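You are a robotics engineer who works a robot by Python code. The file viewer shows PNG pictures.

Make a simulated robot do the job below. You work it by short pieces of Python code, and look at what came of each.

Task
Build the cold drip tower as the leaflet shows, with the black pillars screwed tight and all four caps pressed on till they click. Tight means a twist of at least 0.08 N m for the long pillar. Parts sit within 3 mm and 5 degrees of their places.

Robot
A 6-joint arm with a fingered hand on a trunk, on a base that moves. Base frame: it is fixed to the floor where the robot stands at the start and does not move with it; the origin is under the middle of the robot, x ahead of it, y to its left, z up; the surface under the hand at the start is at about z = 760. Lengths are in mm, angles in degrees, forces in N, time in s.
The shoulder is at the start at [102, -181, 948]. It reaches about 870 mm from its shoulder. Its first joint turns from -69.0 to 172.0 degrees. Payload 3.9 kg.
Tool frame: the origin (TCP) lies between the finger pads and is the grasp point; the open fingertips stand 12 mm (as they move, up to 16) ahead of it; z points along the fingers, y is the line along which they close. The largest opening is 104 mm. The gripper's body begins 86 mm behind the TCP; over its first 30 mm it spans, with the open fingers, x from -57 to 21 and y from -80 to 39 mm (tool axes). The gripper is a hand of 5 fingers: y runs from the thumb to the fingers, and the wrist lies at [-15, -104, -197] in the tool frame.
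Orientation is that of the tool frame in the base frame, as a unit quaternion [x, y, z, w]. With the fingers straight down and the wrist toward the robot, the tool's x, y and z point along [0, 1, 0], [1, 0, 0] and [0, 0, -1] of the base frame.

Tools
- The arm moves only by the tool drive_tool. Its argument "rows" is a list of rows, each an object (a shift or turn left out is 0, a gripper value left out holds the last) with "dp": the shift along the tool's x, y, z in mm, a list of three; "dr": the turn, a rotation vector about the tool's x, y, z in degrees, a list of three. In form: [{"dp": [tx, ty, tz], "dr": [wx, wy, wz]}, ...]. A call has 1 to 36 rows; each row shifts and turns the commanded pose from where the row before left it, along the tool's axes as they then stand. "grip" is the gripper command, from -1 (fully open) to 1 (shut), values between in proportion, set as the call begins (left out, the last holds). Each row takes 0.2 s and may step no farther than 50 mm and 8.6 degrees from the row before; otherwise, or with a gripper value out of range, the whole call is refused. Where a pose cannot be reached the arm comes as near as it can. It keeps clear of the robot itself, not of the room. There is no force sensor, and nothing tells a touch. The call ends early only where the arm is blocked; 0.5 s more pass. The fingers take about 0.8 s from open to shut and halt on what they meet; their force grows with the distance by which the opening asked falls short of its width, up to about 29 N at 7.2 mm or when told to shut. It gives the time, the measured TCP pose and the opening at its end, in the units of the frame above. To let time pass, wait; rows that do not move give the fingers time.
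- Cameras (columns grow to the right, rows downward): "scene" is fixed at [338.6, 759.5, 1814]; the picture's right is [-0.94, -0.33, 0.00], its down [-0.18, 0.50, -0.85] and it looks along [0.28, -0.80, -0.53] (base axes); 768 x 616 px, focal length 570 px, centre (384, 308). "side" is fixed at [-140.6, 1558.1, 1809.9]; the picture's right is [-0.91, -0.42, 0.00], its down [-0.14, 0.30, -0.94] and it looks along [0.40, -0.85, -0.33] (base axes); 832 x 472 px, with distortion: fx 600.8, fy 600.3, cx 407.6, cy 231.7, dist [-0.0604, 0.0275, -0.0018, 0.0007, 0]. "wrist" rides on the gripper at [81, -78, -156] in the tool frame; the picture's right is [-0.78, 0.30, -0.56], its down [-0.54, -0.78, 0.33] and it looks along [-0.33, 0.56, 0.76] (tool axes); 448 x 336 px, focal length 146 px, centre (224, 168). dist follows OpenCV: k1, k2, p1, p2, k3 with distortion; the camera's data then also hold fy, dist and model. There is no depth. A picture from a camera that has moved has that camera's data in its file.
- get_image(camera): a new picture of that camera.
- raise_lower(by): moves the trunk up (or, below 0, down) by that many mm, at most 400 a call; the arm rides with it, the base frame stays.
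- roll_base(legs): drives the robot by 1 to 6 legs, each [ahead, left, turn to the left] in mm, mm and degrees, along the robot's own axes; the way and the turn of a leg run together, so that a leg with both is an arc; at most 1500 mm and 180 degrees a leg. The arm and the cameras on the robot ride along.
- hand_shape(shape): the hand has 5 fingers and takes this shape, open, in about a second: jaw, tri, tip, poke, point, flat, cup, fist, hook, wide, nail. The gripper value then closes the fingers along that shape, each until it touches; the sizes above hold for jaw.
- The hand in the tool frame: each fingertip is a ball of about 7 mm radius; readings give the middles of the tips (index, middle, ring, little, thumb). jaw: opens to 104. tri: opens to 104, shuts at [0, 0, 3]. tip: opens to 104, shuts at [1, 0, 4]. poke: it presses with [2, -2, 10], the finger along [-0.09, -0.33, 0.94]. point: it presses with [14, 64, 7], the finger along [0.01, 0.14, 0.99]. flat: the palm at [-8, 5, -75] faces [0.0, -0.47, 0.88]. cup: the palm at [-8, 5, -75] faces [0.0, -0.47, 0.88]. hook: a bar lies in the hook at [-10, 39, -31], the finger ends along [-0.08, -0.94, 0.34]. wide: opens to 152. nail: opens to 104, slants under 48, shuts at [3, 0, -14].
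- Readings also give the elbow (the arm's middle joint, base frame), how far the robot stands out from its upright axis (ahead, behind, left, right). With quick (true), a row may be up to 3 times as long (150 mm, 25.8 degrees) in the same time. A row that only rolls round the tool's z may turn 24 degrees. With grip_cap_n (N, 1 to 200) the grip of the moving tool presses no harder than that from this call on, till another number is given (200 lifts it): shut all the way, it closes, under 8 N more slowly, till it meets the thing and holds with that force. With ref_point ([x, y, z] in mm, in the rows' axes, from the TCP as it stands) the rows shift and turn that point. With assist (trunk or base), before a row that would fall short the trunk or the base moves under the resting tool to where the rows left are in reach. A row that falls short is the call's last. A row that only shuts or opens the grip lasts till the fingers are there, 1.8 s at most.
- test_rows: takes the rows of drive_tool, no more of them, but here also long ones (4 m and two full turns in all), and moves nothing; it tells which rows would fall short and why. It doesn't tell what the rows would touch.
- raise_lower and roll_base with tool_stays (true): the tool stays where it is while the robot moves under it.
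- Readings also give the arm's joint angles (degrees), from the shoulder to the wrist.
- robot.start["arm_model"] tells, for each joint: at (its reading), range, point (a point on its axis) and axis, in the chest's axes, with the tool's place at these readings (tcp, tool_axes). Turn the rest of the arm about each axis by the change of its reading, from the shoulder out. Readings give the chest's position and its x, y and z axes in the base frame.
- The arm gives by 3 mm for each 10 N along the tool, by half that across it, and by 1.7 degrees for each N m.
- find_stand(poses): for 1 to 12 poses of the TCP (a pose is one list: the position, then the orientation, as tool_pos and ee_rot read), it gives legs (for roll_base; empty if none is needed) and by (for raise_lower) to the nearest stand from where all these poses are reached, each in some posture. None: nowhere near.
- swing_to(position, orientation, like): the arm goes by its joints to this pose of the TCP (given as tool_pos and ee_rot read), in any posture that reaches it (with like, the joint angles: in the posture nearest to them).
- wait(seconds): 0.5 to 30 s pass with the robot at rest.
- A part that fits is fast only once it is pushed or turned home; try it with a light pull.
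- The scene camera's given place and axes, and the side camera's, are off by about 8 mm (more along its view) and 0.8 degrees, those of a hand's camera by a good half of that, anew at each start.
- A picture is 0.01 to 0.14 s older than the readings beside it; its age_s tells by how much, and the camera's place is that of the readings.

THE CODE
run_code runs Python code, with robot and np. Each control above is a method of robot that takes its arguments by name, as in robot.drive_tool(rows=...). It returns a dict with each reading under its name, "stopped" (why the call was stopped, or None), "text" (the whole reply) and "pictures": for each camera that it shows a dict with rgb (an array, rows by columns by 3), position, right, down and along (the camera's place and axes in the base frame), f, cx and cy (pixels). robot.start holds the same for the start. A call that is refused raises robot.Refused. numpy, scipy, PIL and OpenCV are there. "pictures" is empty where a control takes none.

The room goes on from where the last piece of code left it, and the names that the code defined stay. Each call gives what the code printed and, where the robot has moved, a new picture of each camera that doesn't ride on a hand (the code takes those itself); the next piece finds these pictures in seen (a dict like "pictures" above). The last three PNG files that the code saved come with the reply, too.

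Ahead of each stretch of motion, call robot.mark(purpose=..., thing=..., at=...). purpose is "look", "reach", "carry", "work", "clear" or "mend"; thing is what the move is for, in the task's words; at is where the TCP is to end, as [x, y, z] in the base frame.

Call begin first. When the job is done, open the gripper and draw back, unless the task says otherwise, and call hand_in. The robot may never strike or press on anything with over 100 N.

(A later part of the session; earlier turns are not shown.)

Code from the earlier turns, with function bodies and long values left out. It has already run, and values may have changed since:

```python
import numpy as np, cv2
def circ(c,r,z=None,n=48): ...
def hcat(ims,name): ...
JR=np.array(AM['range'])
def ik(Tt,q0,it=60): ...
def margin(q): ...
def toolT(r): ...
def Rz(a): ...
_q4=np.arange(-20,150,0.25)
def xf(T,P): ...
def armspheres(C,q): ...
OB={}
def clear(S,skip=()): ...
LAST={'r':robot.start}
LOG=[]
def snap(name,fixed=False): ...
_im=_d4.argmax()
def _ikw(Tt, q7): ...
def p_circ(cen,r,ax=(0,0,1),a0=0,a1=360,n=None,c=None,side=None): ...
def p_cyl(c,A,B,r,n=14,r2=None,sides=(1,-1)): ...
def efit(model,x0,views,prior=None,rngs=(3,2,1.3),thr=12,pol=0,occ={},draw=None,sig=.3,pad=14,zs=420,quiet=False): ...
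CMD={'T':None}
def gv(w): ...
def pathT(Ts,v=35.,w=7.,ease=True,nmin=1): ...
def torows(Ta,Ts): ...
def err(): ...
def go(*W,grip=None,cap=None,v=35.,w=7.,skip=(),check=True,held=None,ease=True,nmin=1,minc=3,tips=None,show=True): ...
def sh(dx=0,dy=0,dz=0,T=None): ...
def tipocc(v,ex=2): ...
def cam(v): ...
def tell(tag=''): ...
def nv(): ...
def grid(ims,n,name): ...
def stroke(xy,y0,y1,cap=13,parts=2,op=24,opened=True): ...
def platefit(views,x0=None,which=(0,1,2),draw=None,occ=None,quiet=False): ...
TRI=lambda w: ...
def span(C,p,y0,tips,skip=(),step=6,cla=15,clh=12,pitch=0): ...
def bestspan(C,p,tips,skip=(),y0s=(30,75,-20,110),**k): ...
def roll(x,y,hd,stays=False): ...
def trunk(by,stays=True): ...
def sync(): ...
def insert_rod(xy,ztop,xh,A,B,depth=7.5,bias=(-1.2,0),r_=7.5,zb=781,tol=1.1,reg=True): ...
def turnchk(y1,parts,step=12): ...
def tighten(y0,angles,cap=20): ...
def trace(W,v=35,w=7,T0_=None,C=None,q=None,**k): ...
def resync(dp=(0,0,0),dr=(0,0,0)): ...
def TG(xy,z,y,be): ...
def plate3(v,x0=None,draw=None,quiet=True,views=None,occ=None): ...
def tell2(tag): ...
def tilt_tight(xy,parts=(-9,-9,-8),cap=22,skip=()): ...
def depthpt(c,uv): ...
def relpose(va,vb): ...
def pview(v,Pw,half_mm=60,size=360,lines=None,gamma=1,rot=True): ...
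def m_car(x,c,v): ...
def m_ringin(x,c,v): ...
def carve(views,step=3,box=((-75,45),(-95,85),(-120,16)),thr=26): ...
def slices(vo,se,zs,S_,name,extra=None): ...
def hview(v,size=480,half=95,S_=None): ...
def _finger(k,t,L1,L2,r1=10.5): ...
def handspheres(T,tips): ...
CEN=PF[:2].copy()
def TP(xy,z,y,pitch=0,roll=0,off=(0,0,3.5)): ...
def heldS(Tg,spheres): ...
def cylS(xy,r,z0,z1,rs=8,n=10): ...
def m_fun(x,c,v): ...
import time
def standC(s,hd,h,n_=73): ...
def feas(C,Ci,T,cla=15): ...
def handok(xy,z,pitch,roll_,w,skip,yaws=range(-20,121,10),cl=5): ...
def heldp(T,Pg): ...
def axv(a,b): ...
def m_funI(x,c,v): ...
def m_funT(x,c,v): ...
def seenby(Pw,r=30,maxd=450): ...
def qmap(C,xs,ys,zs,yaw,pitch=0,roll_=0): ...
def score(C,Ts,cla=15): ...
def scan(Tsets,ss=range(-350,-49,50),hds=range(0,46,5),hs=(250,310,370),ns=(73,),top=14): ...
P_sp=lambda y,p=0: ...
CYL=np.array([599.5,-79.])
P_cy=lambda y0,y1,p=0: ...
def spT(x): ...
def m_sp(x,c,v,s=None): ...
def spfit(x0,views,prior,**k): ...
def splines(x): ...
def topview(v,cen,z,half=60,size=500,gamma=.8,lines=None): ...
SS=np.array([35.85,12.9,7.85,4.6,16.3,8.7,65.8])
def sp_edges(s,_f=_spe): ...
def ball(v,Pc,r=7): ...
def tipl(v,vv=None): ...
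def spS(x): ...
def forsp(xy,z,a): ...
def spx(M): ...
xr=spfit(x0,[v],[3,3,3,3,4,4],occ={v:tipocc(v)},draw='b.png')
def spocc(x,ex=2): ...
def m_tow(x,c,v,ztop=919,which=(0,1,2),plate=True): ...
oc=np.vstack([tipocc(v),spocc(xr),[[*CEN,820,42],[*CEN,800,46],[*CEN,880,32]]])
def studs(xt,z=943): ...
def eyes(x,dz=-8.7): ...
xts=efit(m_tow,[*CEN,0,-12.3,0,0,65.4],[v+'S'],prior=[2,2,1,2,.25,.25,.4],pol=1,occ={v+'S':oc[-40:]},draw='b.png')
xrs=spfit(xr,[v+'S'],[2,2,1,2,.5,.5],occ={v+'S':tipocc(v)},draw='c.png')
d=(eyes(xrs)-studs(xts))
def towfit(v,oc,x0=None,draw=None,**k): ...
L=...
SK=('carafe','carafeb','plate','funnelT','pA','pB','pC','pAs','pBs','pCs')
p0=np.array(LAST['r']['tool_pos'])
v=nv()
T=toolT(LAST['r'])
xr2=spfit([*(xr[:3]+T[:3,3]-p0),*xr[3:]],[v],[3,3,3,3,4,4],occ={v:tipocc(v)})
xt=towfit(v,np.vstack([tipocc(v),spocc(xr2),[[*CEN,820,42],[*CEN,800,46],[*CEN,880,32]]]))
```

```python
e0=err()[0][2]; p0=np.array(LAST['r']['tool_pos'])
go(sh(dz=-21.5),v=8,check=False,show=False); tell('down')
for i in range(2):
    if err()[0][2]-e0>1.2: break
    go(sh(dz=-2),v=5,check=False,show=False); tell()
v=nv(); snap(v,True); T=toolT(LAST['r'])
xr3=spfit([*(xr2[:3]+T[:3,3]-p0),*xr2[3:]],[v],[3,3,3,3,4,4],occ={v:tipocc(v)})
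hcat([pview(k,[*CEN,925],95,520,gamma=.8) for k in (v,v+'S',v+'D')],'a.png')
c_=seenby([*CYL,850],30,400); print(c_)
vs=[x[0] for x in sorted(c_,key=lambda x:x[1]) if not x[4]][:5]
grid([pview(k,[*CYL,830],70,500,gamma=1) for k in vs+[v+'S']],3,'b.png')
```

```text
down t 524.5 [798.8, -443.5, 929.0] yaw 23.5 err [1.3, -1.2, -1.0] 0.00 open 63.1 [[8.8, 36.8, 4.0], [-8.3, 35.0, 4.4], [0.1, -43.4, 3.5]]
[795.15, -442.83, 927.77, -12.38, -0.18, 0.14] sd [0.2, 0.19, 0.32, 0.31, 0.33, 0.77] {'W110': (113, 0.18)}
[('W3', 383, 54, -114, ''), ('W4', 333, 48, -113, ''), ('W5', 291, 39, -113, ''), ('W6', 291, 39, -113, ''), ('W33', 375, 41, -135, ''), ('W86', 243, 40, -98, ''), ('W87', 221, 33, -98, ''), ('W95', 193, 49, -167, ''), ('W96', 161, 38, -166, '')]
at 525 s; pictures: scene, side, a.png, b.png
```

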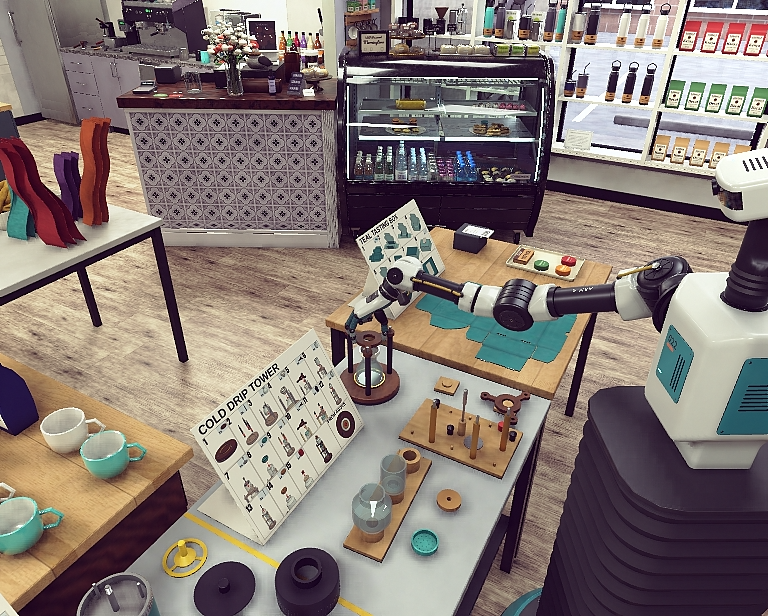

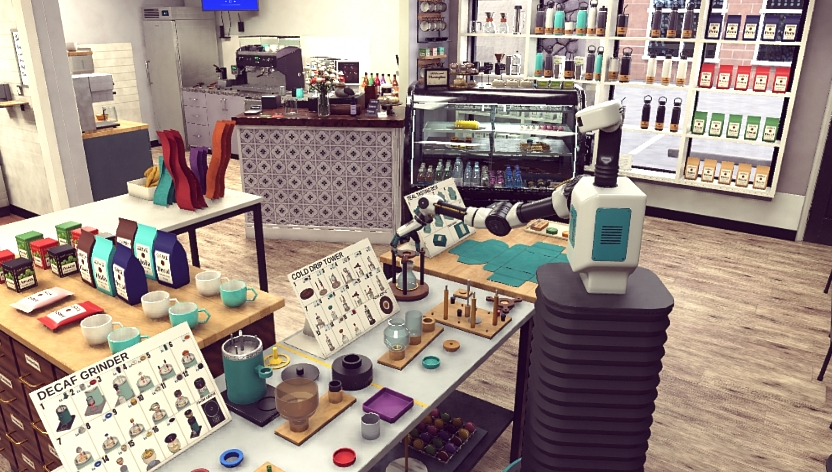

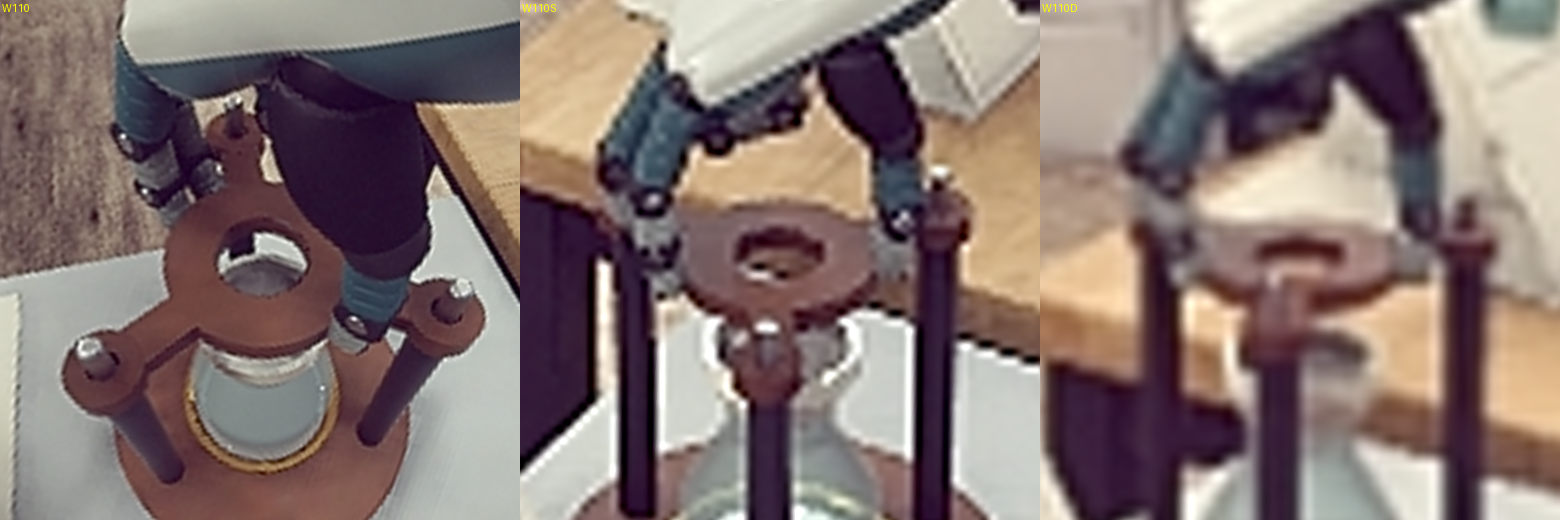

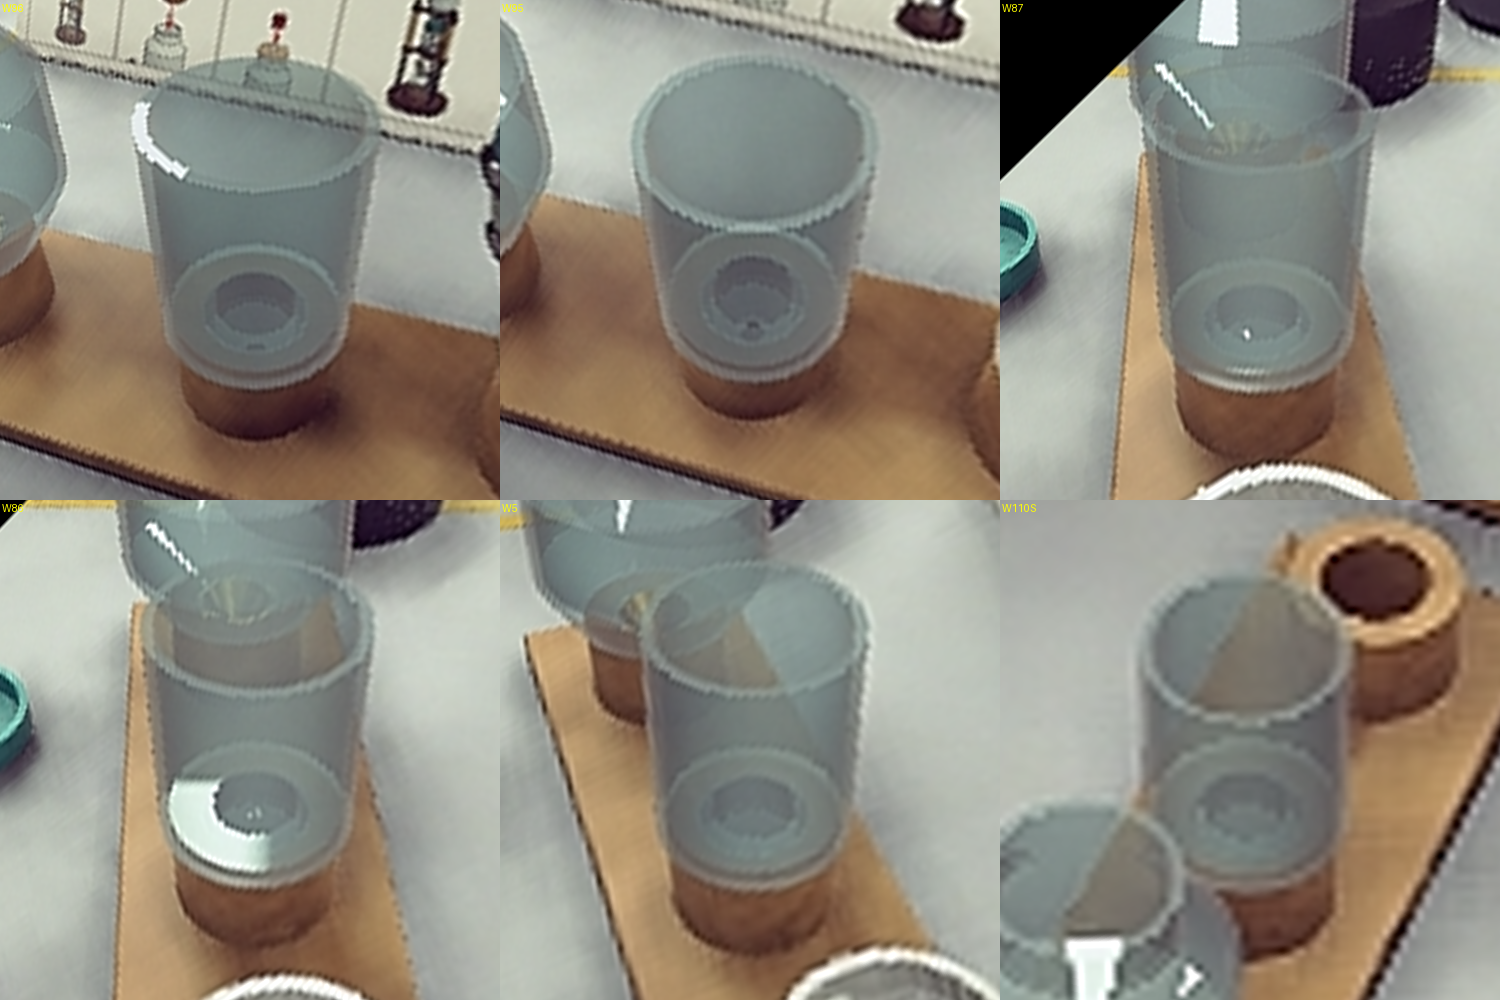

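```python
def m_cy(x,c,v):
    """x,y,ztop,r,height"""
    return [p_circ(x[:3],x[3],c=c,side='far',a1=85,n=24),p_cyl(c,[x[0],x[1],x[2]-x[4]+3],[x[0],x[1],x[2]-3],x[3],14),p_circ([x[0],x[1],x[2]-x[4]],x[3],c=c,side='near',a1=75,n=20)]
xc=efit(m_cy,[*CYL,872.5,29,72],['W95','W96','W86','W87','W5','W110S'],prior=[5,5,5,2,8],draw='a.png',rngs=(4,2.5,1.5),thr=8)
CYL=xc[:2].copy(); OB['cyl']=(*CYL,29.5,xc[2]); OB['sp1']=(*CEN,36,928)
for k,p in zip('CAB',studs(xt)): OB['e'+k]=(*p[:2],13,928)
for yw in (20,30,35,40,45):
    print(yw,end=' '); trace([sh(dz=45),TP([740,-340],985,(23+yw)/2),TP([640,-140],945,yw),TP(CYL,905,yw),TP(CYL,858,yw)],tips=TRI(78),skip=SK+('cyl','sp1','eA','eB','eC'))
```

```text
[601.18, -79.85, 872.76, 28.79, 69.11] sd [0.1, 0.12, 0.17, 0.08, 0.34] {'W95': (71, 0.23), 'W96': (70, 0.39), 'W86': (68, 0.41), 'W87': (63, 0.36), 'W5': (71, 0.51), 'W110S': (65, 0.39)}
20 sim: n 17 ik True margin 5 elbow 42 arm 67 br3 hand 35 globe  qend [19.0, -16.0, 0.0, 89.0, -16.0, -70.0, 0.0]
   [(33, 42, -66), (33, 62, -74), (30, 79, -80), (22, 89, -84), (13, 94, -87), (1, 96, -87), (-9, 97, -84), (-17, 94, -77), (-16, 89, -70)]
30 sim: n 17 ik True margin 8 elbow 42 arm 68 br3 hand 25 globe  qend [19.0, -13.0, 0.0, 91.0, -7.0, -73.0, -10.0]
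   [(33, 42, -66), (34, 61, -75), (30, 78, -80), (24, 88, -84), (15, 94, -87), (5, 97, -88), (-6, 97, -86), (-14, 95, -80), (-13, 90, -72)]
35 sim: n 17 ik True margin 10 elbow 42 arm 67 br3 hand 20 globe  qend [20.0, -12.0, 0.0, 91.0, -3.0, -74.0, -15.0]
   [(33, 42, -66), (34, 61, -75), (31, 77, -80), (25, 87, -84), (16, 93, -87), (6, 96, -89), (-4, 97, -87), (-13, 96, -81), (-12, 90, -74)]
40 sim: n 17 ik True margin 12 elbow 42 arm 67 br3 hand 14 globe  qend [20.0, -11.0, 0.0, 91.0, 2.0, -76.0, -20.0]
   [(33, 42, -66), (34, 60, -75), (31, 76, -80), (26, 86, -85), (17, 93, -88), (8, 96, -89), (-2, 97, -88), (-11, 96, -83), (-10, 90, -75)]
45 sim: n 17 ik True margin 13 elbow 42 arm 68 br3 hand 9 globe  qend [21.0, -9.0, 0.0, 91.0, 6.0, -77.0, -24.0]
   [(33, 42, -66), (34, 60, -75), (31, 75, -81), (26, 85, -85), (18, 92, -88), (9, 95, -90), (-1, 97, -89), (-9, 95, -84), (-9, 90, -77)]
at 525 s; pictures: a.png
```

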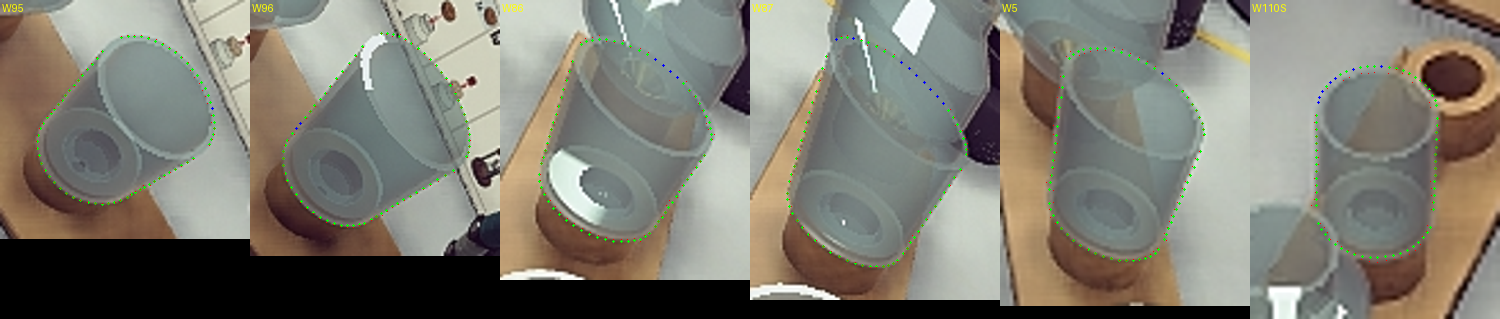

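```python
robot.mark(purpose='clear',thing='three-armed plate',at=[798,-443,975])
SK2=SK+('sp1','eA','eB','eC')
go(sh(dz=1.5),grip=gv(80),nmin=2,check=False,show=False); tell('open')
robot.mark(purpose='reach',thing='glass chamber',at=[601,-80,861])
resync((0.5,-0.5,-2))
go(sh(dz=20),sh(-3,2,48),TP([740,-340],988,28),TP([640,-140],945,33),TP(CYL,905,33),tips=TRI(80),skip=SK2,v=40)
v=nv(); snap(v,True)
x_=efit(m_cy,xc,[v],prior=[5,5,1,.3,1],draw='a.png',rngs=(3,2,1.3),thr=8,occ={v:tipocc(v)}); tell()
xs1=spfit(xr3,[v+'S'],[2,2,2,2,2,2],draw='b.png')
```

```text
open t 525.8 [798.7, -443.3, 929.4] yaw 23.5 err [1.2, -1.0, -2.1] 0.00 open 81.3 [[8.4, 47.2, 3.9], [-8.0, 46.9, 3.4], [0.3, -48.0, 2.3]]
sim: n 14 ik True margin 9 elbow 42 arm 67 br3 hand 28 globe  qend [22.0, -14.0, 0.0, 96.0, -5.0, -81.0, -13.0]
t 529.6 pos [609.9, -95.5, 924.5] ypr [32.8, 0.1, 0.6] err [8.7, -15.6, 16.0] [0.5, 0.2, -0.2] open 81.3
[598.99, -79.68, 872.12, 27.82, 67.39] sd [0.91, 0.18, 1.94, 0.3, 2.12] {'W111': (71, 0.17)}
 t 529.6 [609.9, -95.5, 924.5] yaw 32.8 err [8.7, -15.6, 16.0] -0.23 open 81.3 [[8.4, 47.2, 3.9], [-8.0, 46.9, 3.4], [0.3, -48.0, 2.3]]
[795.31, -440.64, 927.05, -12.11, -0.86, 0.11] sd [1.15, 2.98, 2.23, 0.33, 0.45, 0.34] {'W111S': (167, 0.16)}
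at 530 s; pictures: scene, side, a.png, b.png
```

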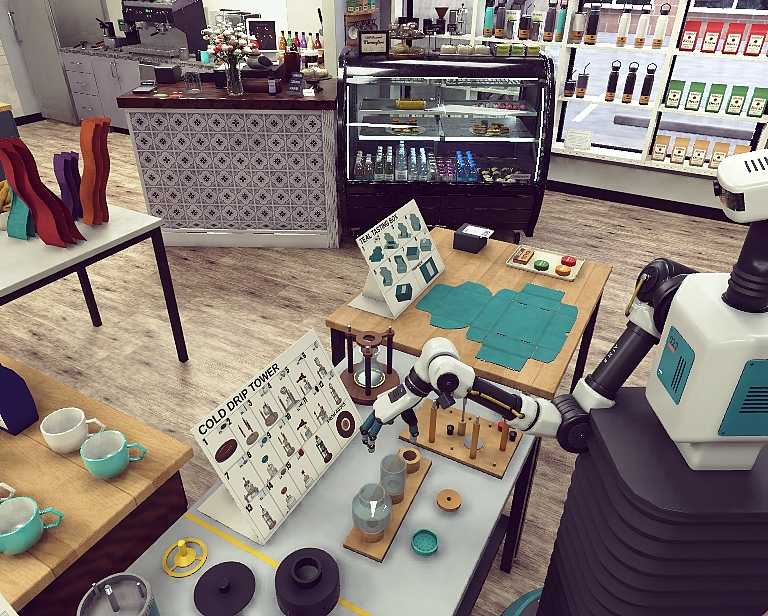

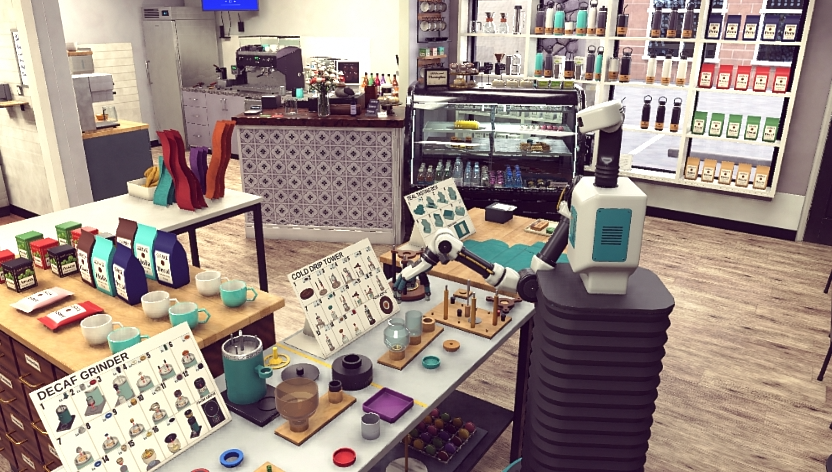

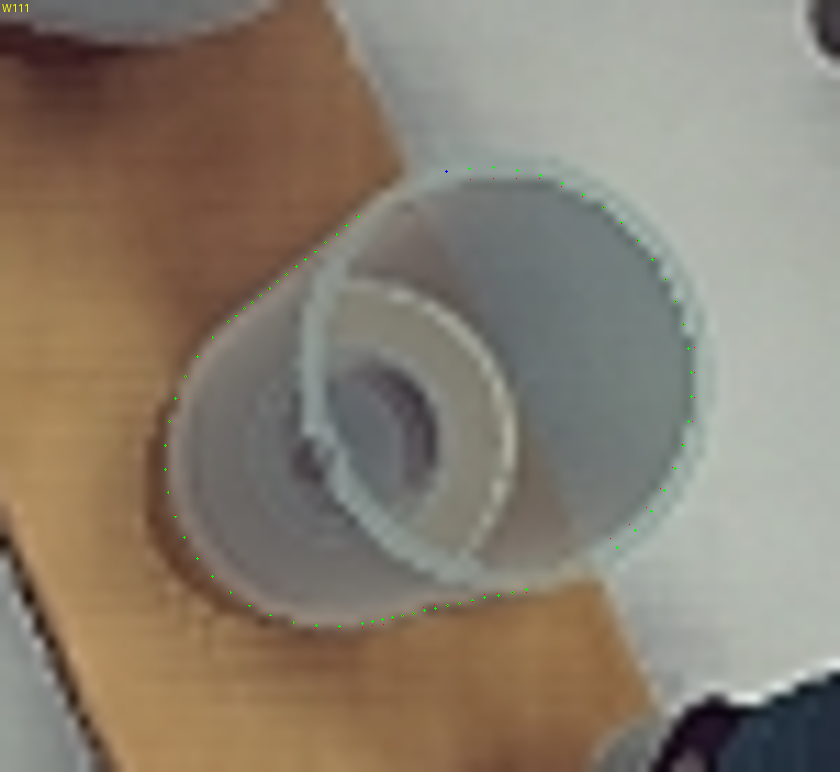

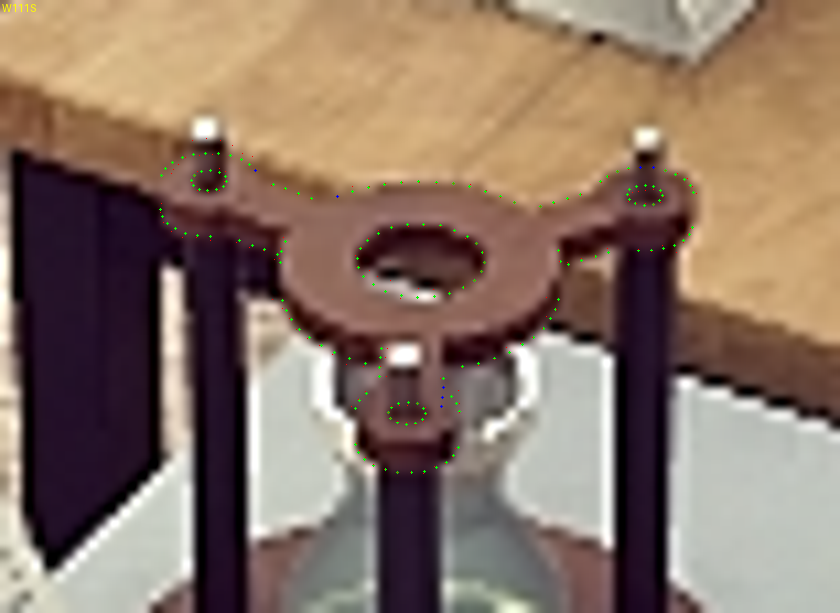

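```python
print(LAST['r']['text'])
sync()
def tst(*W,T0=None):
    Ts=pathT([CMD['T'] if T0 is None else T0]+list(W),45,8); r=robot.test_rows(rows=torows(CMD['T'],Ts)); print(r['text']); return r
r=tst(TP(CYL,905,33),TP(CYL,858,33))
# elbow places in the robot's frame, over all readings so far
E=[]
for r_ in LOG:
    if 'elbow' in r_ and 'robot x, y, heading' in r_:
        b=r_['robot x, y, heading']; e=Rz(-b[2])@(np.array(r_['elbow'])-[b[0],b[1],0]); E.append([*e,r_['chest position'][2],r_['time']])
E=np.array(E); i=np.argsort(np.hypot(E[:,0],E[:,1]))[:8]; print(E[i].round())
```

```text
time: 529.6
tool_pos: [609.9, -95.5, 924.5]
ee_rot: [0.479, 0.878, 0.003, -0.004]
opening: 81.3
shape: tri
fingertips: [[8.4, 47.2, 3.9], [-8.0, 46.9, 3.4], [-24.3, -7.3, -54.7], [-36.1, -8.5, -62.2], [0.3, -48.0, 2.3]]
joint angles: [23.3, -10.8, 0.0, 98.1, -2.5, -84.4, -12.4]
elbow: [246.7, -196.7, 1002.0]
out of reach, approached as far as the arm can: row 13 (row 13: the arm would meet the robot's body; short by 8.0 mm and 0.0 degrees)
joints allow a turn about the tool's z of: [0.0, -90.0]
trunk travel left (down, up): [-393.0, 64.0]
robot x, y, heading: [51.2, -143.3, 19.7]
stands out: [620.0, 320.0, 293.0, 284.0]
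chest position: [25.8, -155.4, 1289.9]
chest axes: [[0.9401, 0.3407, -0.0132], [-0.3407, 0.9402, 0.0016], [0.0129, 0.003, 0.9999]]
would fall short: row 1, 2, 3 (row 1: the arm would meet the robot's body; short by 17.0 mm and 0.0 degrees; another posture of the arm reaches the last pose; with assist the robot looks for a place from which the rows are in reach)
fingertips at the last pose, as now bent (base frame): [[636.0, -46.0, 856.0], [646.0, -60.0, 856.0], [610.0, -104.0, 915.0], [615.0, -114.0, 922.0], [562.0, -106.0, 857.0]]
[[ 166. -116. 1002. 1290.  530.]
 [  24. -220.  961. 1290.  495.]
 [  24. -220.  961. 1290.  496.]
 [  43. -225.  962. 1290.  494.]
 [ 168. -285.  946. 1226.  451.]
 [ 166. -287.  947. 1226.  450.]
 [ 166. -288.  948. 1227.  442.]
 [ 167. -288.  946. 1227.  444.]]
at 530 s; pictures: scene, side
```

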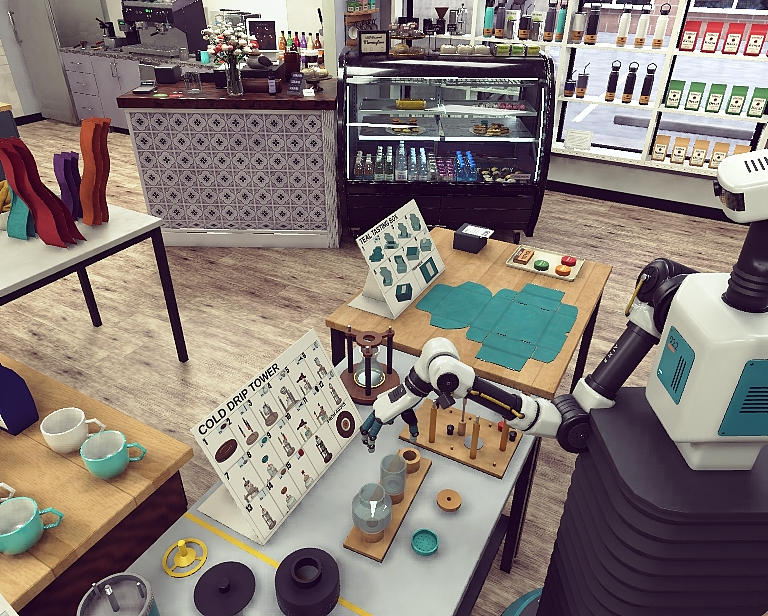

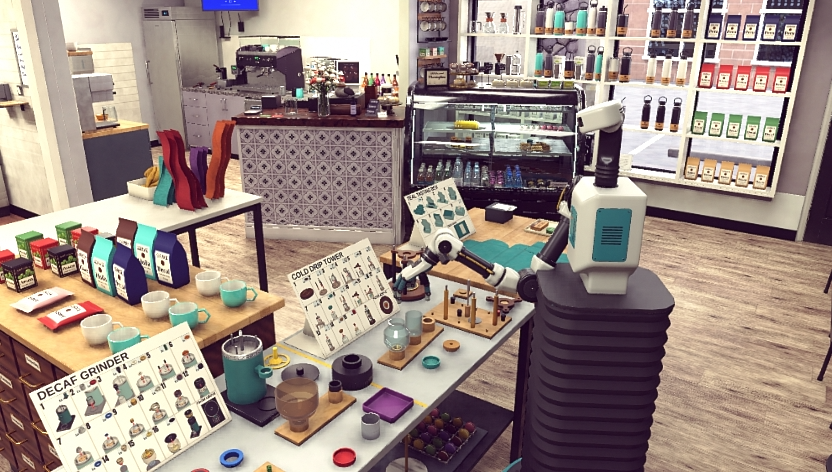

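```python
FIL=np.array([461,-305.]); c_=seenby([*FIL,800],25,520); print(c_)
vs=[x[0] for x in sorted(c_,key=lambda x:x[1]) if not x[4]][:7]
grid([pview(k,[*FIL,805],70,390,gamma=.9) for k in vs+['W110S']],4,'a.png')
SV=np.array([496.9,15.3]); c_=seenby([*SV,770],20,520); print(c_)
vs=[x[0] for x in sorted(c_,key=lambda x:x[1]) if not x[4]][:6]
grid([pview(k,[*SV,768],40,390,gamma=.9) for k in vs+['W110S','W110D']],4,'b.png')
```

```text
[('W3', 368, 81, 28, ''), ('W4', 303, 79, 24, ''), ('W5', 242, 77, 24, ''), ('W6', 242, 77, 24, ''), ('W33', 308, 77, 153, ''), ('W48', 320, 70, -154, '')]
[('W3', 492, 53, -87, ''), ('W4', 443, 47, -87, ''), ('W5', 400, 41, -87, ''), ('W6', 400, 41, -87, ''), ('W33', 450, 47, -108, ''), ('W48', 512, 40, -110, 'occ'), ('W86', 373, 39, -74, ''), ('W111', 319, 74, -83, '')]
at 530 s; pictures: a.png, b.png
```

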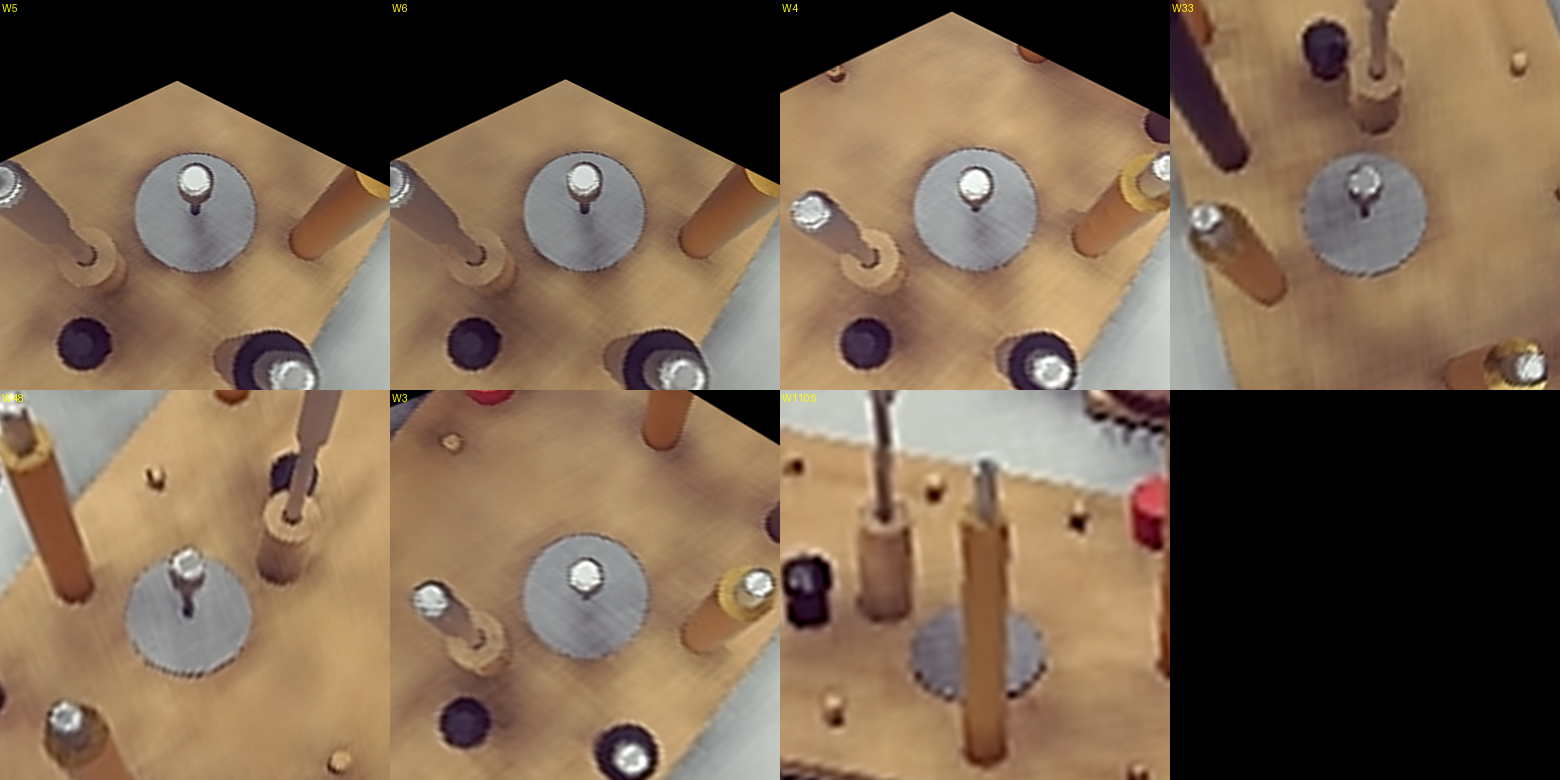

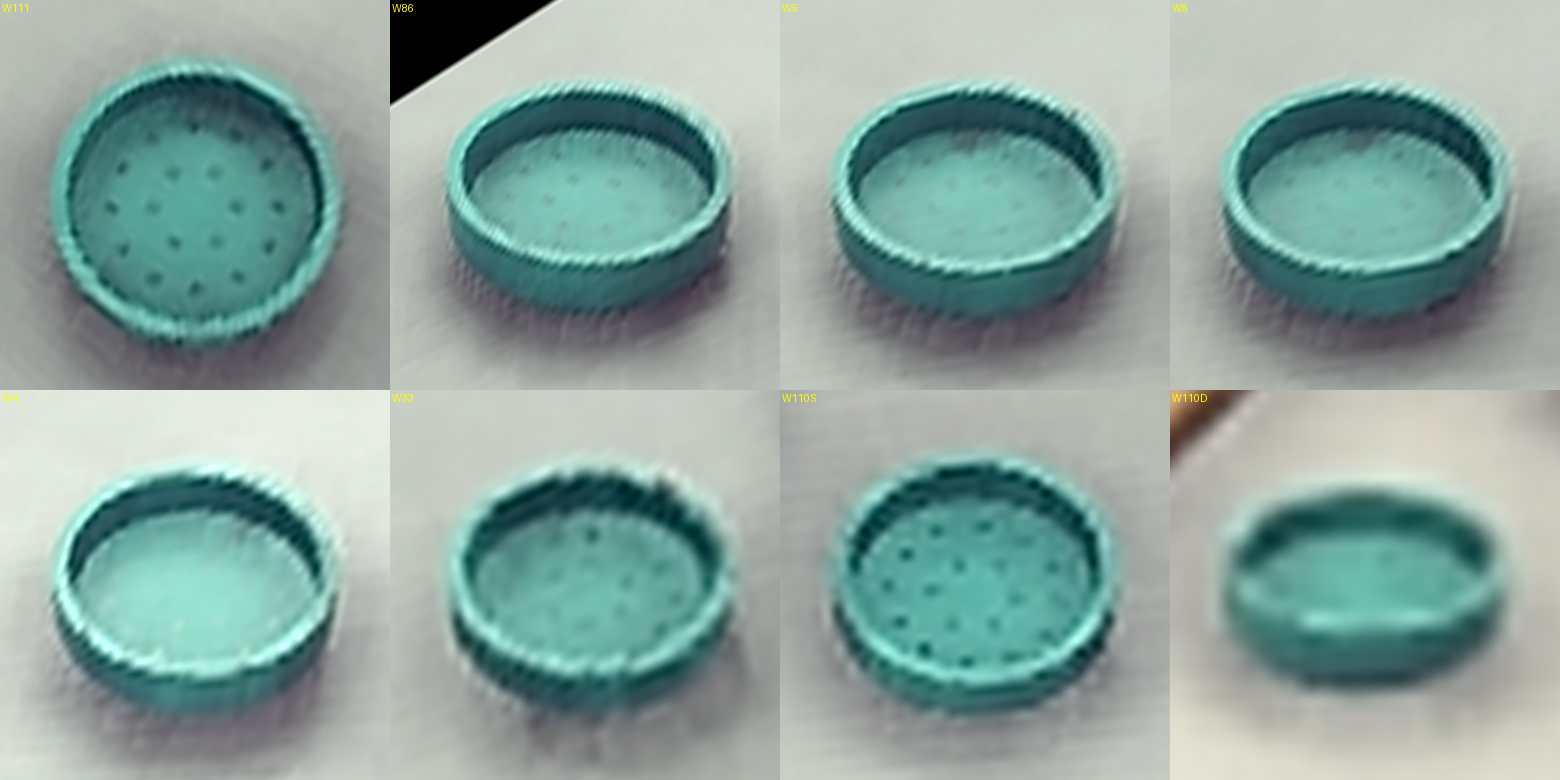

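```python
xfd=efit(lambda x,c,v_:[p_circ(x[:3],x[3],n=36)],[*FIL,774.6,24],['W5','W4','W3','W33','W48','W110S'],prior=[4,4,5,2],draw='c.png')
def m_knob(x,c,v_): return [p_circ(x[:3],x[3],c=c,side='far',a1=100,n=14),p_circ([x[0],x[1],x[2]-x[4]],x[3],c=c,side='near',a1=70,n=8)]
xk=efit(m_knob,[*xfd[:2],825,5.5,14],['W5','W4','W3','W33','W48'],prior=[2,2,8,1,8],draw='b.png',rngs=(2,1.5,1.2))
L=[circ(xk[:3],xk[3]),circ(xk[:3]-[0,0,xk[4]],xk[3]),circ(xfd[:3],xfd[3])]
grid([pview(k,[*FIL,805],45,390,L if j else None,gamma=.9) for j in (0,1) for k in ('W48','W110D','W95','W96')],4,'a.png')
```

```text
[460.96, -304.88, 774.51, 24.06] sd [0.11, 0.11, 0.56, 0.08] {'W5': (36, 0.2), 'W4': (36, 0.08), 'W3': (34, 0.17), 'W33': (34, 0.11), 'W48': (28, 0.76), 'W110S': (25, 0.37)}
[461.02, -304.84, 826.48, 4.77, 16.47] sd [0.14, 0.12, 0.93, 0.16, 2.1] {'W5': (22, 0.25), 'W4': (20, 0.21), 'W3': (22, 0.17), 'W33': (20, 0.21), 'W48': (18, 0.45)}
at 530 s; pictures: c.png, b.png, a.png
```

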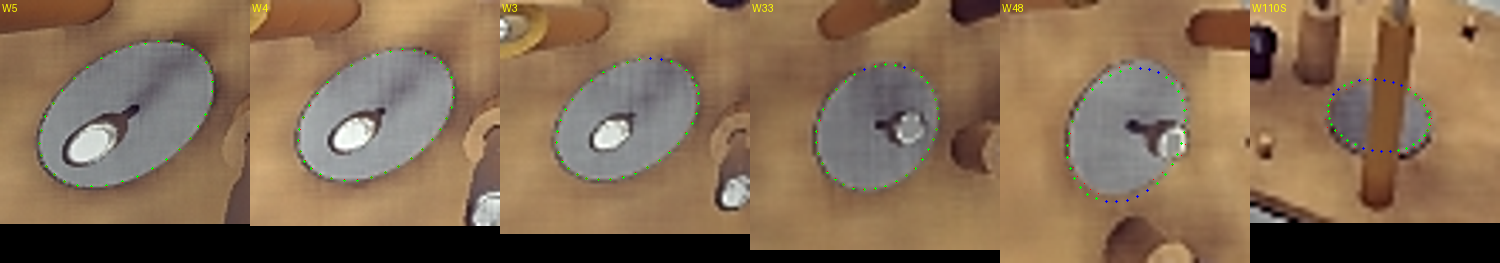

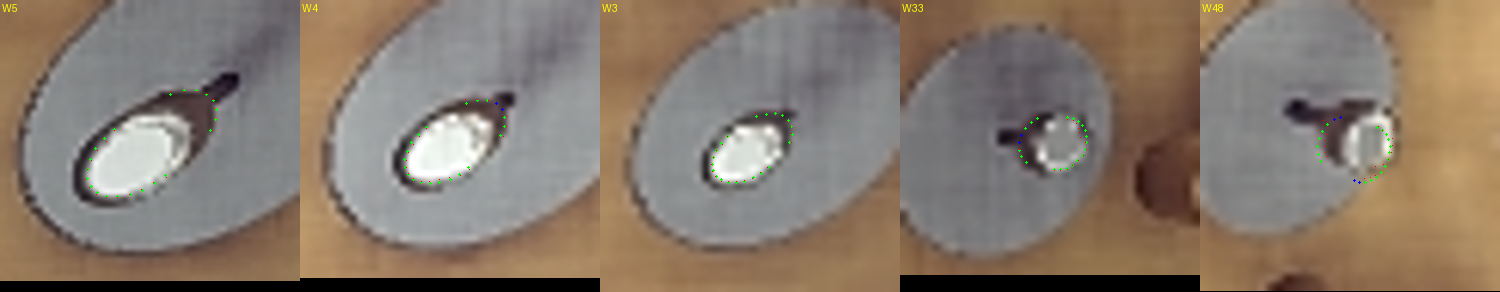

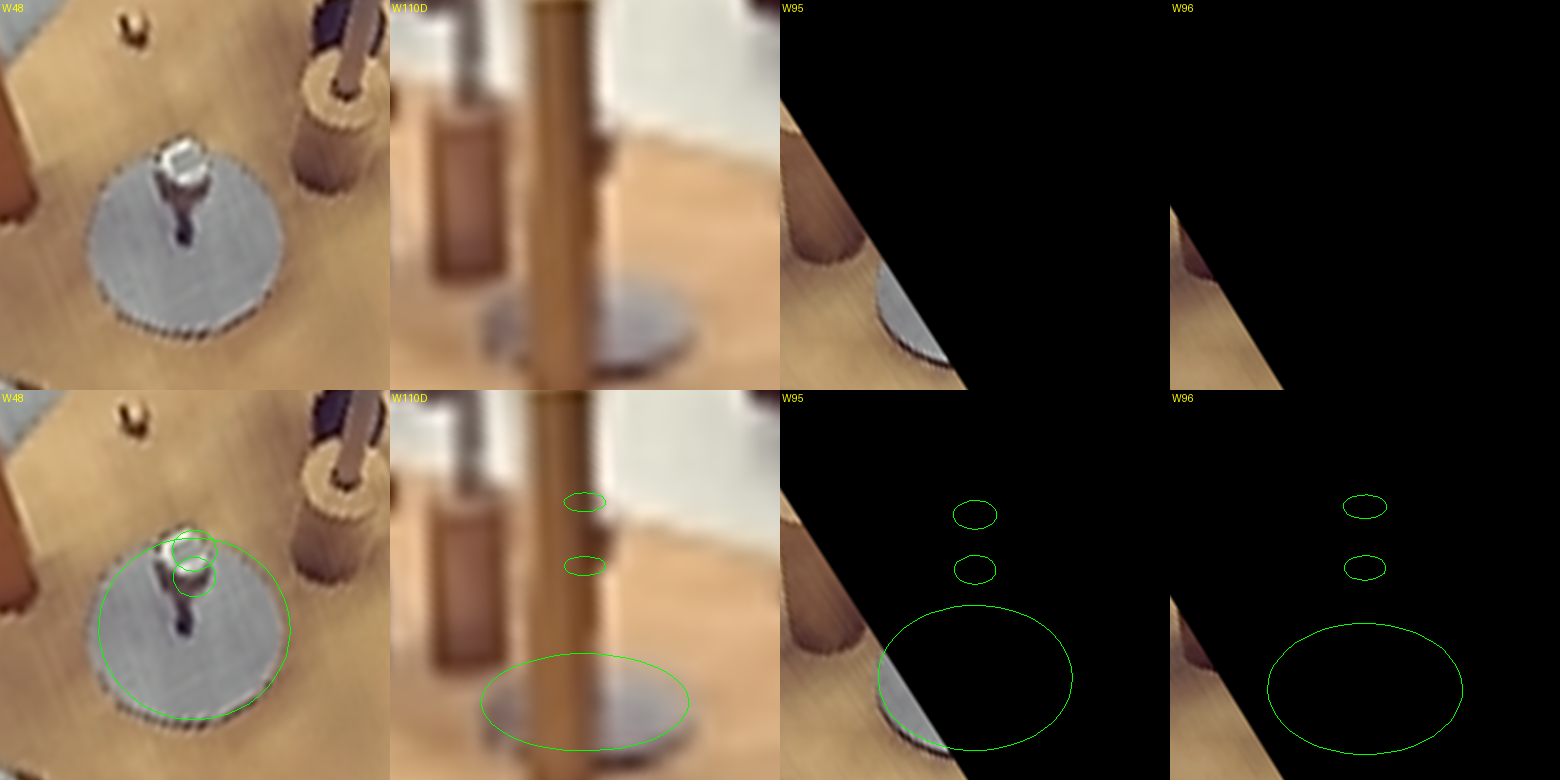

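```python
FIL=xk[:2].copy()
BR=np.array([[562.5,-276.5],[451.5,-258.5],[387,-310]])
for i,p in enumerate(BR): OB['br%d'%(i+1)]=(*p,7.5,880); OB['br%ds'%(i+1)]=(*p,4,904.5)
OB['needle']=(496.9,-328.3,5.5,916); OB['nhold']=(497,-329,10,814)
def clearv(S,names):
    O=np.array([OB[k] for k in names],float); dr=np.maximum(np.hypot(S[:,None,0]-O[:,0],S[:,None,1]-O[:,1])-O[:,2],0); dz=np.maximum(S[:,None,2]-O[:,3],0)
    d=(np.hypot(dr,dz)-S[:,3:4]).min(0); return d.min(),names[d.argmin()]
rods=['br1','br2','br3','br1s','br2s','br3s','needle','nhold']
H24=handspheres(np.eye(4),TRI(26)); H8=handspheres(np.eye(4),TRI(8)); H16=handspheres(np.eye(4),TRI(17))
def hs(H,T): S=H.copy(); S[:,:3]=xf(T,H[:,:3]); return S
def rimclear(S,z=997.5,r0=26,r1=29):
    r=np.hypot(S[:,0]-CEN[0],S[:,1]-CEN[1]); dr=np.maximum(np.maximum(r0-r,r-r1),0); dz=np.maximum(S[:,2]-z,0); return (np.hypot(dr,dz)-S[:,3]).min()
def maxdepth(H,y,p,r_,m=1):
    for d in np.arange(-10,20,1.):
        if rimclear(hs(H,TP(CEN,997.5-d,y,p,r_)))<m: return d-1
    return 20
out=[]
for y in range(-90,181,10):
    b=[]
    for p in range(-30,46,5):
        for r_ in range(-40,41,5):
            c,n=min(clearv(hs(H24,TP(FIL,819+dz,y,p,r_)),rods) for dz in (0,25,50))
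            b.append((round(c,1),n,p,r_))
    b.sort(reverse=True); ok=[x for x in b if x[0]>=7]
    m=min(ok,key=lambda x:np.hypot(x[2],x[3])) if ok else None
    print(y,'best',b[0],'least lean',m,maxdepth(H16,y,m[2],m[3]) if m else '')
print([(p,maxdepth(H16,20,p,0),maxdepth(H8,20,p,0)) for p in range(-30,31,10)])
```

```text
-90 best (np.float64(10.0), 'nhold', -30, 10) least lean (np.float64(7.0), 'br2', -15, 0) -11.0
-80 best (np.float64(8.0), 'br3', -30, 30) least lean (np.float64(7.4), 'nhold', -30, 25) -11.0
-70 best (np.float64(5.3), 'nhold', -25, 40) least lean None 
-60 best (np.float64(3.8), 'nhold', -15, 40) least lean None 
-50 best (np.float64(-1.2), 'needle', -5, 40) least lean None 
-40 best (np.float64(-3.5), 'br2s', 40, -5) least lean None 
-30 best (np.float64(-3.9), 'br3s', 45, -10) least lean None 
-20 best (np.float64(-5.7), 'br2s', 40, -15) least lean None 
-10 best (np.float64(-4.0), 'needle', 45, 35) least lean None 
0 best (np.float64(1.6), 'needle', 20, -10) least lean None 
10 best (np.float64(-0.1), 'needle', 45, 15) least lean None 
20 best (np.float64(5.2), 'needle', 45, 10) least lean None 
30 best (np.float64(4.8), 'needle', 45, 0) least lean None 
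40 best (np.float64(3.6), 'needle', 45, -5) least lean None 
50 best (np.float64(6.7), 'br2s', -30, -5) least lean None 
60 best (np.float64(7.7), 'br2', -30, 10) least lean (np.float64(7.7), 'br2', -30, 10) -11.0
70 best (np.float64(6.0), 'br2', 45, -20) least lean None 
80 best (np.float64(7.2), 'br2', 45, -25) least lean (np.float64(7.2), 'br2', 45, -25) -11.0
90 best (np.float64(7.4), 'br3', 45, -35) least lean (np.float64(7.4), 'br3', 45, -35) -11.0
100 best (np.float64(9.2), 'br2', 45, -40) least lean (np.float64(9.2), 'br2', 45, -40) -11.0
110 best (np.float64(7.7), 'br2', 40, -40) least lean (np.float64(7.7), 'br2', 40, -40) -11.0
120 best (np.float64(7.4), 'needle', 35, -40) least lean (np.float64(7.4), 'needle', 35, -40) -11.0
130 best (np.float64(5.6), 'nhold', 20, -40) least lean None 
140 best (np.float64(4.1), 'nhold', 10, -40) least lean None 
150 best (np.float64(0.9), 'needle', 0, -40) least lean None 
160 best (np.float64(0.2), 'br3', -15, -20) least lean None 
170 best (np.float64(-0.8), 'needle', -15, -15) least lean None 
180 best (np.float64(0.7), 'needle', -15, -10) least lean None 
[(-30, np.float64(-11.0), np.float64(-11.0)), (-20, np.float64(-11.0), np.float64(-11.0)), (-10, np.float64(-10.0), np.float64(-9.0)), (0, np.float64(-6.0), np.float64(-5.0)), (10, np.float64(-5.0), np.float64(-1.0)), (20, np.float64(-8.0), np.float64(-3.0)), (30, np.float64(-11.0), np.float64(-7.0))]
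at 530 s; pictures: none, as the robot has not moved
```

```python
for y in range(-180,-79,10):
    b=[]
    for p in range(-25,31,5):
        for r_ in range(-25,26,5):
            c,n=min(clearv(hs(H24,TP(FIL,819+dz,y,p,r_)),rods) for dz in (0,25,50))
            b.append((round(float(c),1),n,p,r_))
    b.sort(reverse=True); ok=[x for x in b if x[0]>=7]
    m=min(ok,key=lambda x:np.hypot(x[2]-5,x[3])) if ok else None
    print(y,'best',b[0],'upright',[x for x in b if x[2]==0 and x[3]==0],'least lean',m,maxdepth(H16,y,m[2],m[3]) if m else '')
print(JR)
```

```text
-180 best (0.7, 'needle', -15, -10) upright [(-15.0, 'br2s', 0, 0)] least lean None 
-170 best (-1.3, 'br3', -10, -10) upright [(-11.1, 'br2s', 0, 0)] least lean None 
-160 best (1.8, 'br3', -15, -10) upright [(-6.4, 'br2s', 0, 0)] least lean None 
-150 best (6.4, 'needle', -10, -5) upright [(-2.7, 'br2', 0, 0)] least lean None 
-140 best (8.1, 'needle', -5, -5) upright [(2.2, 'br2', 0, 0)] least lean (7.4, 'br2', -5, 0) -8.0
-130 best (8.9, 'needle', -5, -5) upright [(6.3, 'br2s', 0, 0)] least lean (7.7, 'needle', 0, -5) -5.0
-120 best (9.9, 'br3', 0, 0) upright [(9.9, 'br3', 0, 0)] least lean (9.9, 'br3', 0, 0) -6.0
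-110 best (8.7, 'needle', -25, -5) upright [(6.0, 'br2', 0, 0)] least lean (8.6, 'needle', -15, -5) -11.0
-100 best (13.0, 'br2', -25, 0) upright [(0.3, 'br2', 0, 0)] least lean (9.2, 'br2', -15, 0) -11.0
-90 best (9.5, 'nhold', -25, 5) upright [(-4.6, 'br2', 0, 0)] least lean (7.0, 'br2', -15, 0) -11.0
-80 best (6.7, 'nhold', -25, 20) upright [(-7.8, 'br2', 0, 0)] least lean None 
[[ -66.  170.]
 [ -23.  147.]
 [   0.    0.]
 [   2.  144.]
 [-164.  164.]
 [-115.  115.]
 [-172.  172.]]
at 530 s; pictures: none, as the robot has not moved
```

```python
def allq(Tt):
    o=[]
    for q7 in (0,-90,90,170):
        for q0 in _ikw(Tt,q7):
            if margin(q0)<-25: continue
            q,ok=ik(Tt,np.clip(q0,JR[:,0],JR[:,1]),15)
            if ok and not any(np.abs(q-x).max()<3 for x in o): o.append(q)
    return o
def slack(q): return min(margin(q),q[3]-_q4[_im]-12,138-q[3],abs(q[5])-15,80-q[1],q[1]+3)
t0=time.time(); out=[]
for s in range(-150,301,50):
    for hd in range(-30,61,15):
        for h in (250,310,370):
            C=standC(s,hd,h); Ci=np.linalg.inv(C)
            for q in allq(Ci@TP(FIL,819,-120)):
                if slack(q)<0: continue
                q2,ok=ik(Ci@TP(FIL,900,-120),q,25); q3,ok3=ik(Ci@TP(FIL,975,-120),q2,25)
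                out.append((round(min(slack(q),slack(q2) if ok else -99,slack(q3) if ok3 else -99)),round(slack(q)),round(slack(q2)) if ok else None,int(clear(armspheres(C,q))[0]),s,hd,h,q.round().astype(int).tolist(),q3.round().astype(int).tolist()))
out.sort(reverse=True)
for o in out[:25]: print(o)
print(time.time()-t0)
```

```text
Traceback (most recent call last):
  File "code145", line 19, in <module>
    out.sort(reverse=True)
    ~~~~~~~~^^^^^^^^^^^^^^
TypeError: '<' not supported between instances of 'NoneType' and 'int'
at 530 s; pictures: none, as the robot has not moved
```

```python
out.sort(key=lambda o:(-o[0],-o[1]))
for o in out[:30]: print(o)
```

```text
(10, 14, 19, 83, 300, -15, 370, [35, 14, 0, 37, -26, -78, 103], [33, 18, 0, 68, -23, -105, 89])
(8, 8, 9, 82, 250, -30, 370, [46, 5, 0, 34, 146, 79, -87], [41, 6, 0, 72, 147, 107, -106])
(6, 13, 13, 82, 300, -30, 310, [46, 10, 0, 43, 150, 86, -96], [48, 12, 0, 69, 150, 109, -111])
(6, 12, 14, 81, 250, -15, 370, [30, 9, 0, 46, -28, -84, 105], [31, 12, 0, 74, -28, -109, 90])
(4, 4, 4, 82, 200, -30, 370, [39, 1, 0, 47, 144, 86, -88], [37, 1, 0, 79, 141, 110, -106])
(3, 18, 12, 83, 300, -15, 310, [31, 15, 0, 53, -24, -90, 97], [37, 19, 0, 74, -23, -112, 84])
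(3, 7, 8, 83, 200, -15, 370, [27, 4, 0, 52, -32, -89, 106], [29, 6, 0, 78, -33, -112, 90])
(3, 6, 7, 81, 150, 15, 370, [-7, 49, 0, 82, -158, 101, -51], [-15, 77, 0, 99, -126, 107, -37])
(3, 3, 3, 83, 300, -30, 250, [46, 0, 0, 43, -37, -89, 91], [54, 0, 0, 59, -39, -107, 76])
(2, 2, 3, 81, 300, -30, 310, [49, 0, 0, 25, -38, -77, 100], [49, 0, 0, 54, -37, -101, 82])
(1, 27, 13, 81, 300, 0, 370, [14, 30, 0, 59, -6, -88, 109], [10, 43, 0, 87, 7, -114, 108])
(1, 9, 9, 82, 250, -30, 310, [40, 6, 0, 55, 148, 92, -96], [44, 7, 0, 78, 145, 114, -112])
(1, 2, 2, 83, 150, -15, 370, [25, -1, 0, 56, -36, -92, 108], [28, -1, 0, 80, -40, -114, 91])
(0, 5, 0, 81, 0, 30, 370, [-13, 47, 0, 92, -151, 110, -30], [-21, 78, 0, 109, -115, 111, -11])
(-99, 27, -2, 82, 300, 15, 370, [-15, 49, 0, 75, 23, -88, 130], [-15, 63, 0, 108, 52, -115, 149])
(-99, 21, 7, 83, 250, 0, 370, [12, 25, 0, 66, -10, -94, 112], [12, 36, 0, 92, 0, -115, 108])
(-99, 20, None, 74, -150, 60, 370, [-34, 59, 0, 94, -121, 95, 3], [-48, 98, 0, 116, -87, 77, 25])
(-99, 20, 13, 81, 250, 15, 370, [-14, 45, 0, 81, 19, -95, 132], [-37, 90, 0, 114, 70, -93, 166])
(-99, 19, -2, 81, 300, 15, 370, [-14, 61, 0, 62, -145, 80, -61], [-53, 106, 0, 81, -96, 65, -39])
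(-99, 18, None, 81, 100, 30, 370, [-28, 62, 0, 87, -136, 92, -29], [-47, 103, 0, 106, -96, 77, -5])
(-99, 17, 3, 83, 200, 0, 370, [12, 20, 0, 70, -14, -98, 113], [14, 28, 0, 95, -9, -115, 105])
(-99, 17, None, 82, 250, 15, 310, [-24, 59, 0, 95, 34, -98, 142], [-28, 83, 0, 121, 70, -108, 167])
(-99, 16, -7, 78, -50, 45, 370, [-29, 57, 0, 94, -131, 99, -11], [-28, 76, 0, 114, -106, 106, 9])
(-99, 16, 3, 82, 250, 15, 370, [-13, 59, 0, 70, -148, 87, -56], [-40, 101, 0, 88, -103, 78, -36])
(-99, 16, 4, 82, 300, 0, 310, [11, 34, 0, 72, -1, -99, 108], [13, 48, 0, 94, 13, -115, 108])
(-99, 15, None, 82, 200, 15, 310, [-15, 65, 0, 85, -141, 98, -47], [-11, 81, 0, 99, -120, 110, -37])
(-99, 15, 4, 80, 300, -15, 250, [32, 17, 0, 65, -23, -100, 92], [42, 20, 0, 77, -25, -115, 79])
(-99, 14, None, 70, -100, 60, 370, [-51, 59, 0, 116, 56, -91, -158], [-46, 73, 0, 144, 82, -98, -137])
(-99, 14, None, 78, 0, 45, 370, [-40, 66, 0, 93, -123, 87, -9], [-66, 114, 0, 116, -88, 54, 18])
(-99, 14, 0, 81, 150, 0, 370, [12, 14, 0, 73, -20, -101, 114], [16, 19, 0, 96, -19, -115, 102])
at 530 s; pictures: none, as the robot has not moved
```

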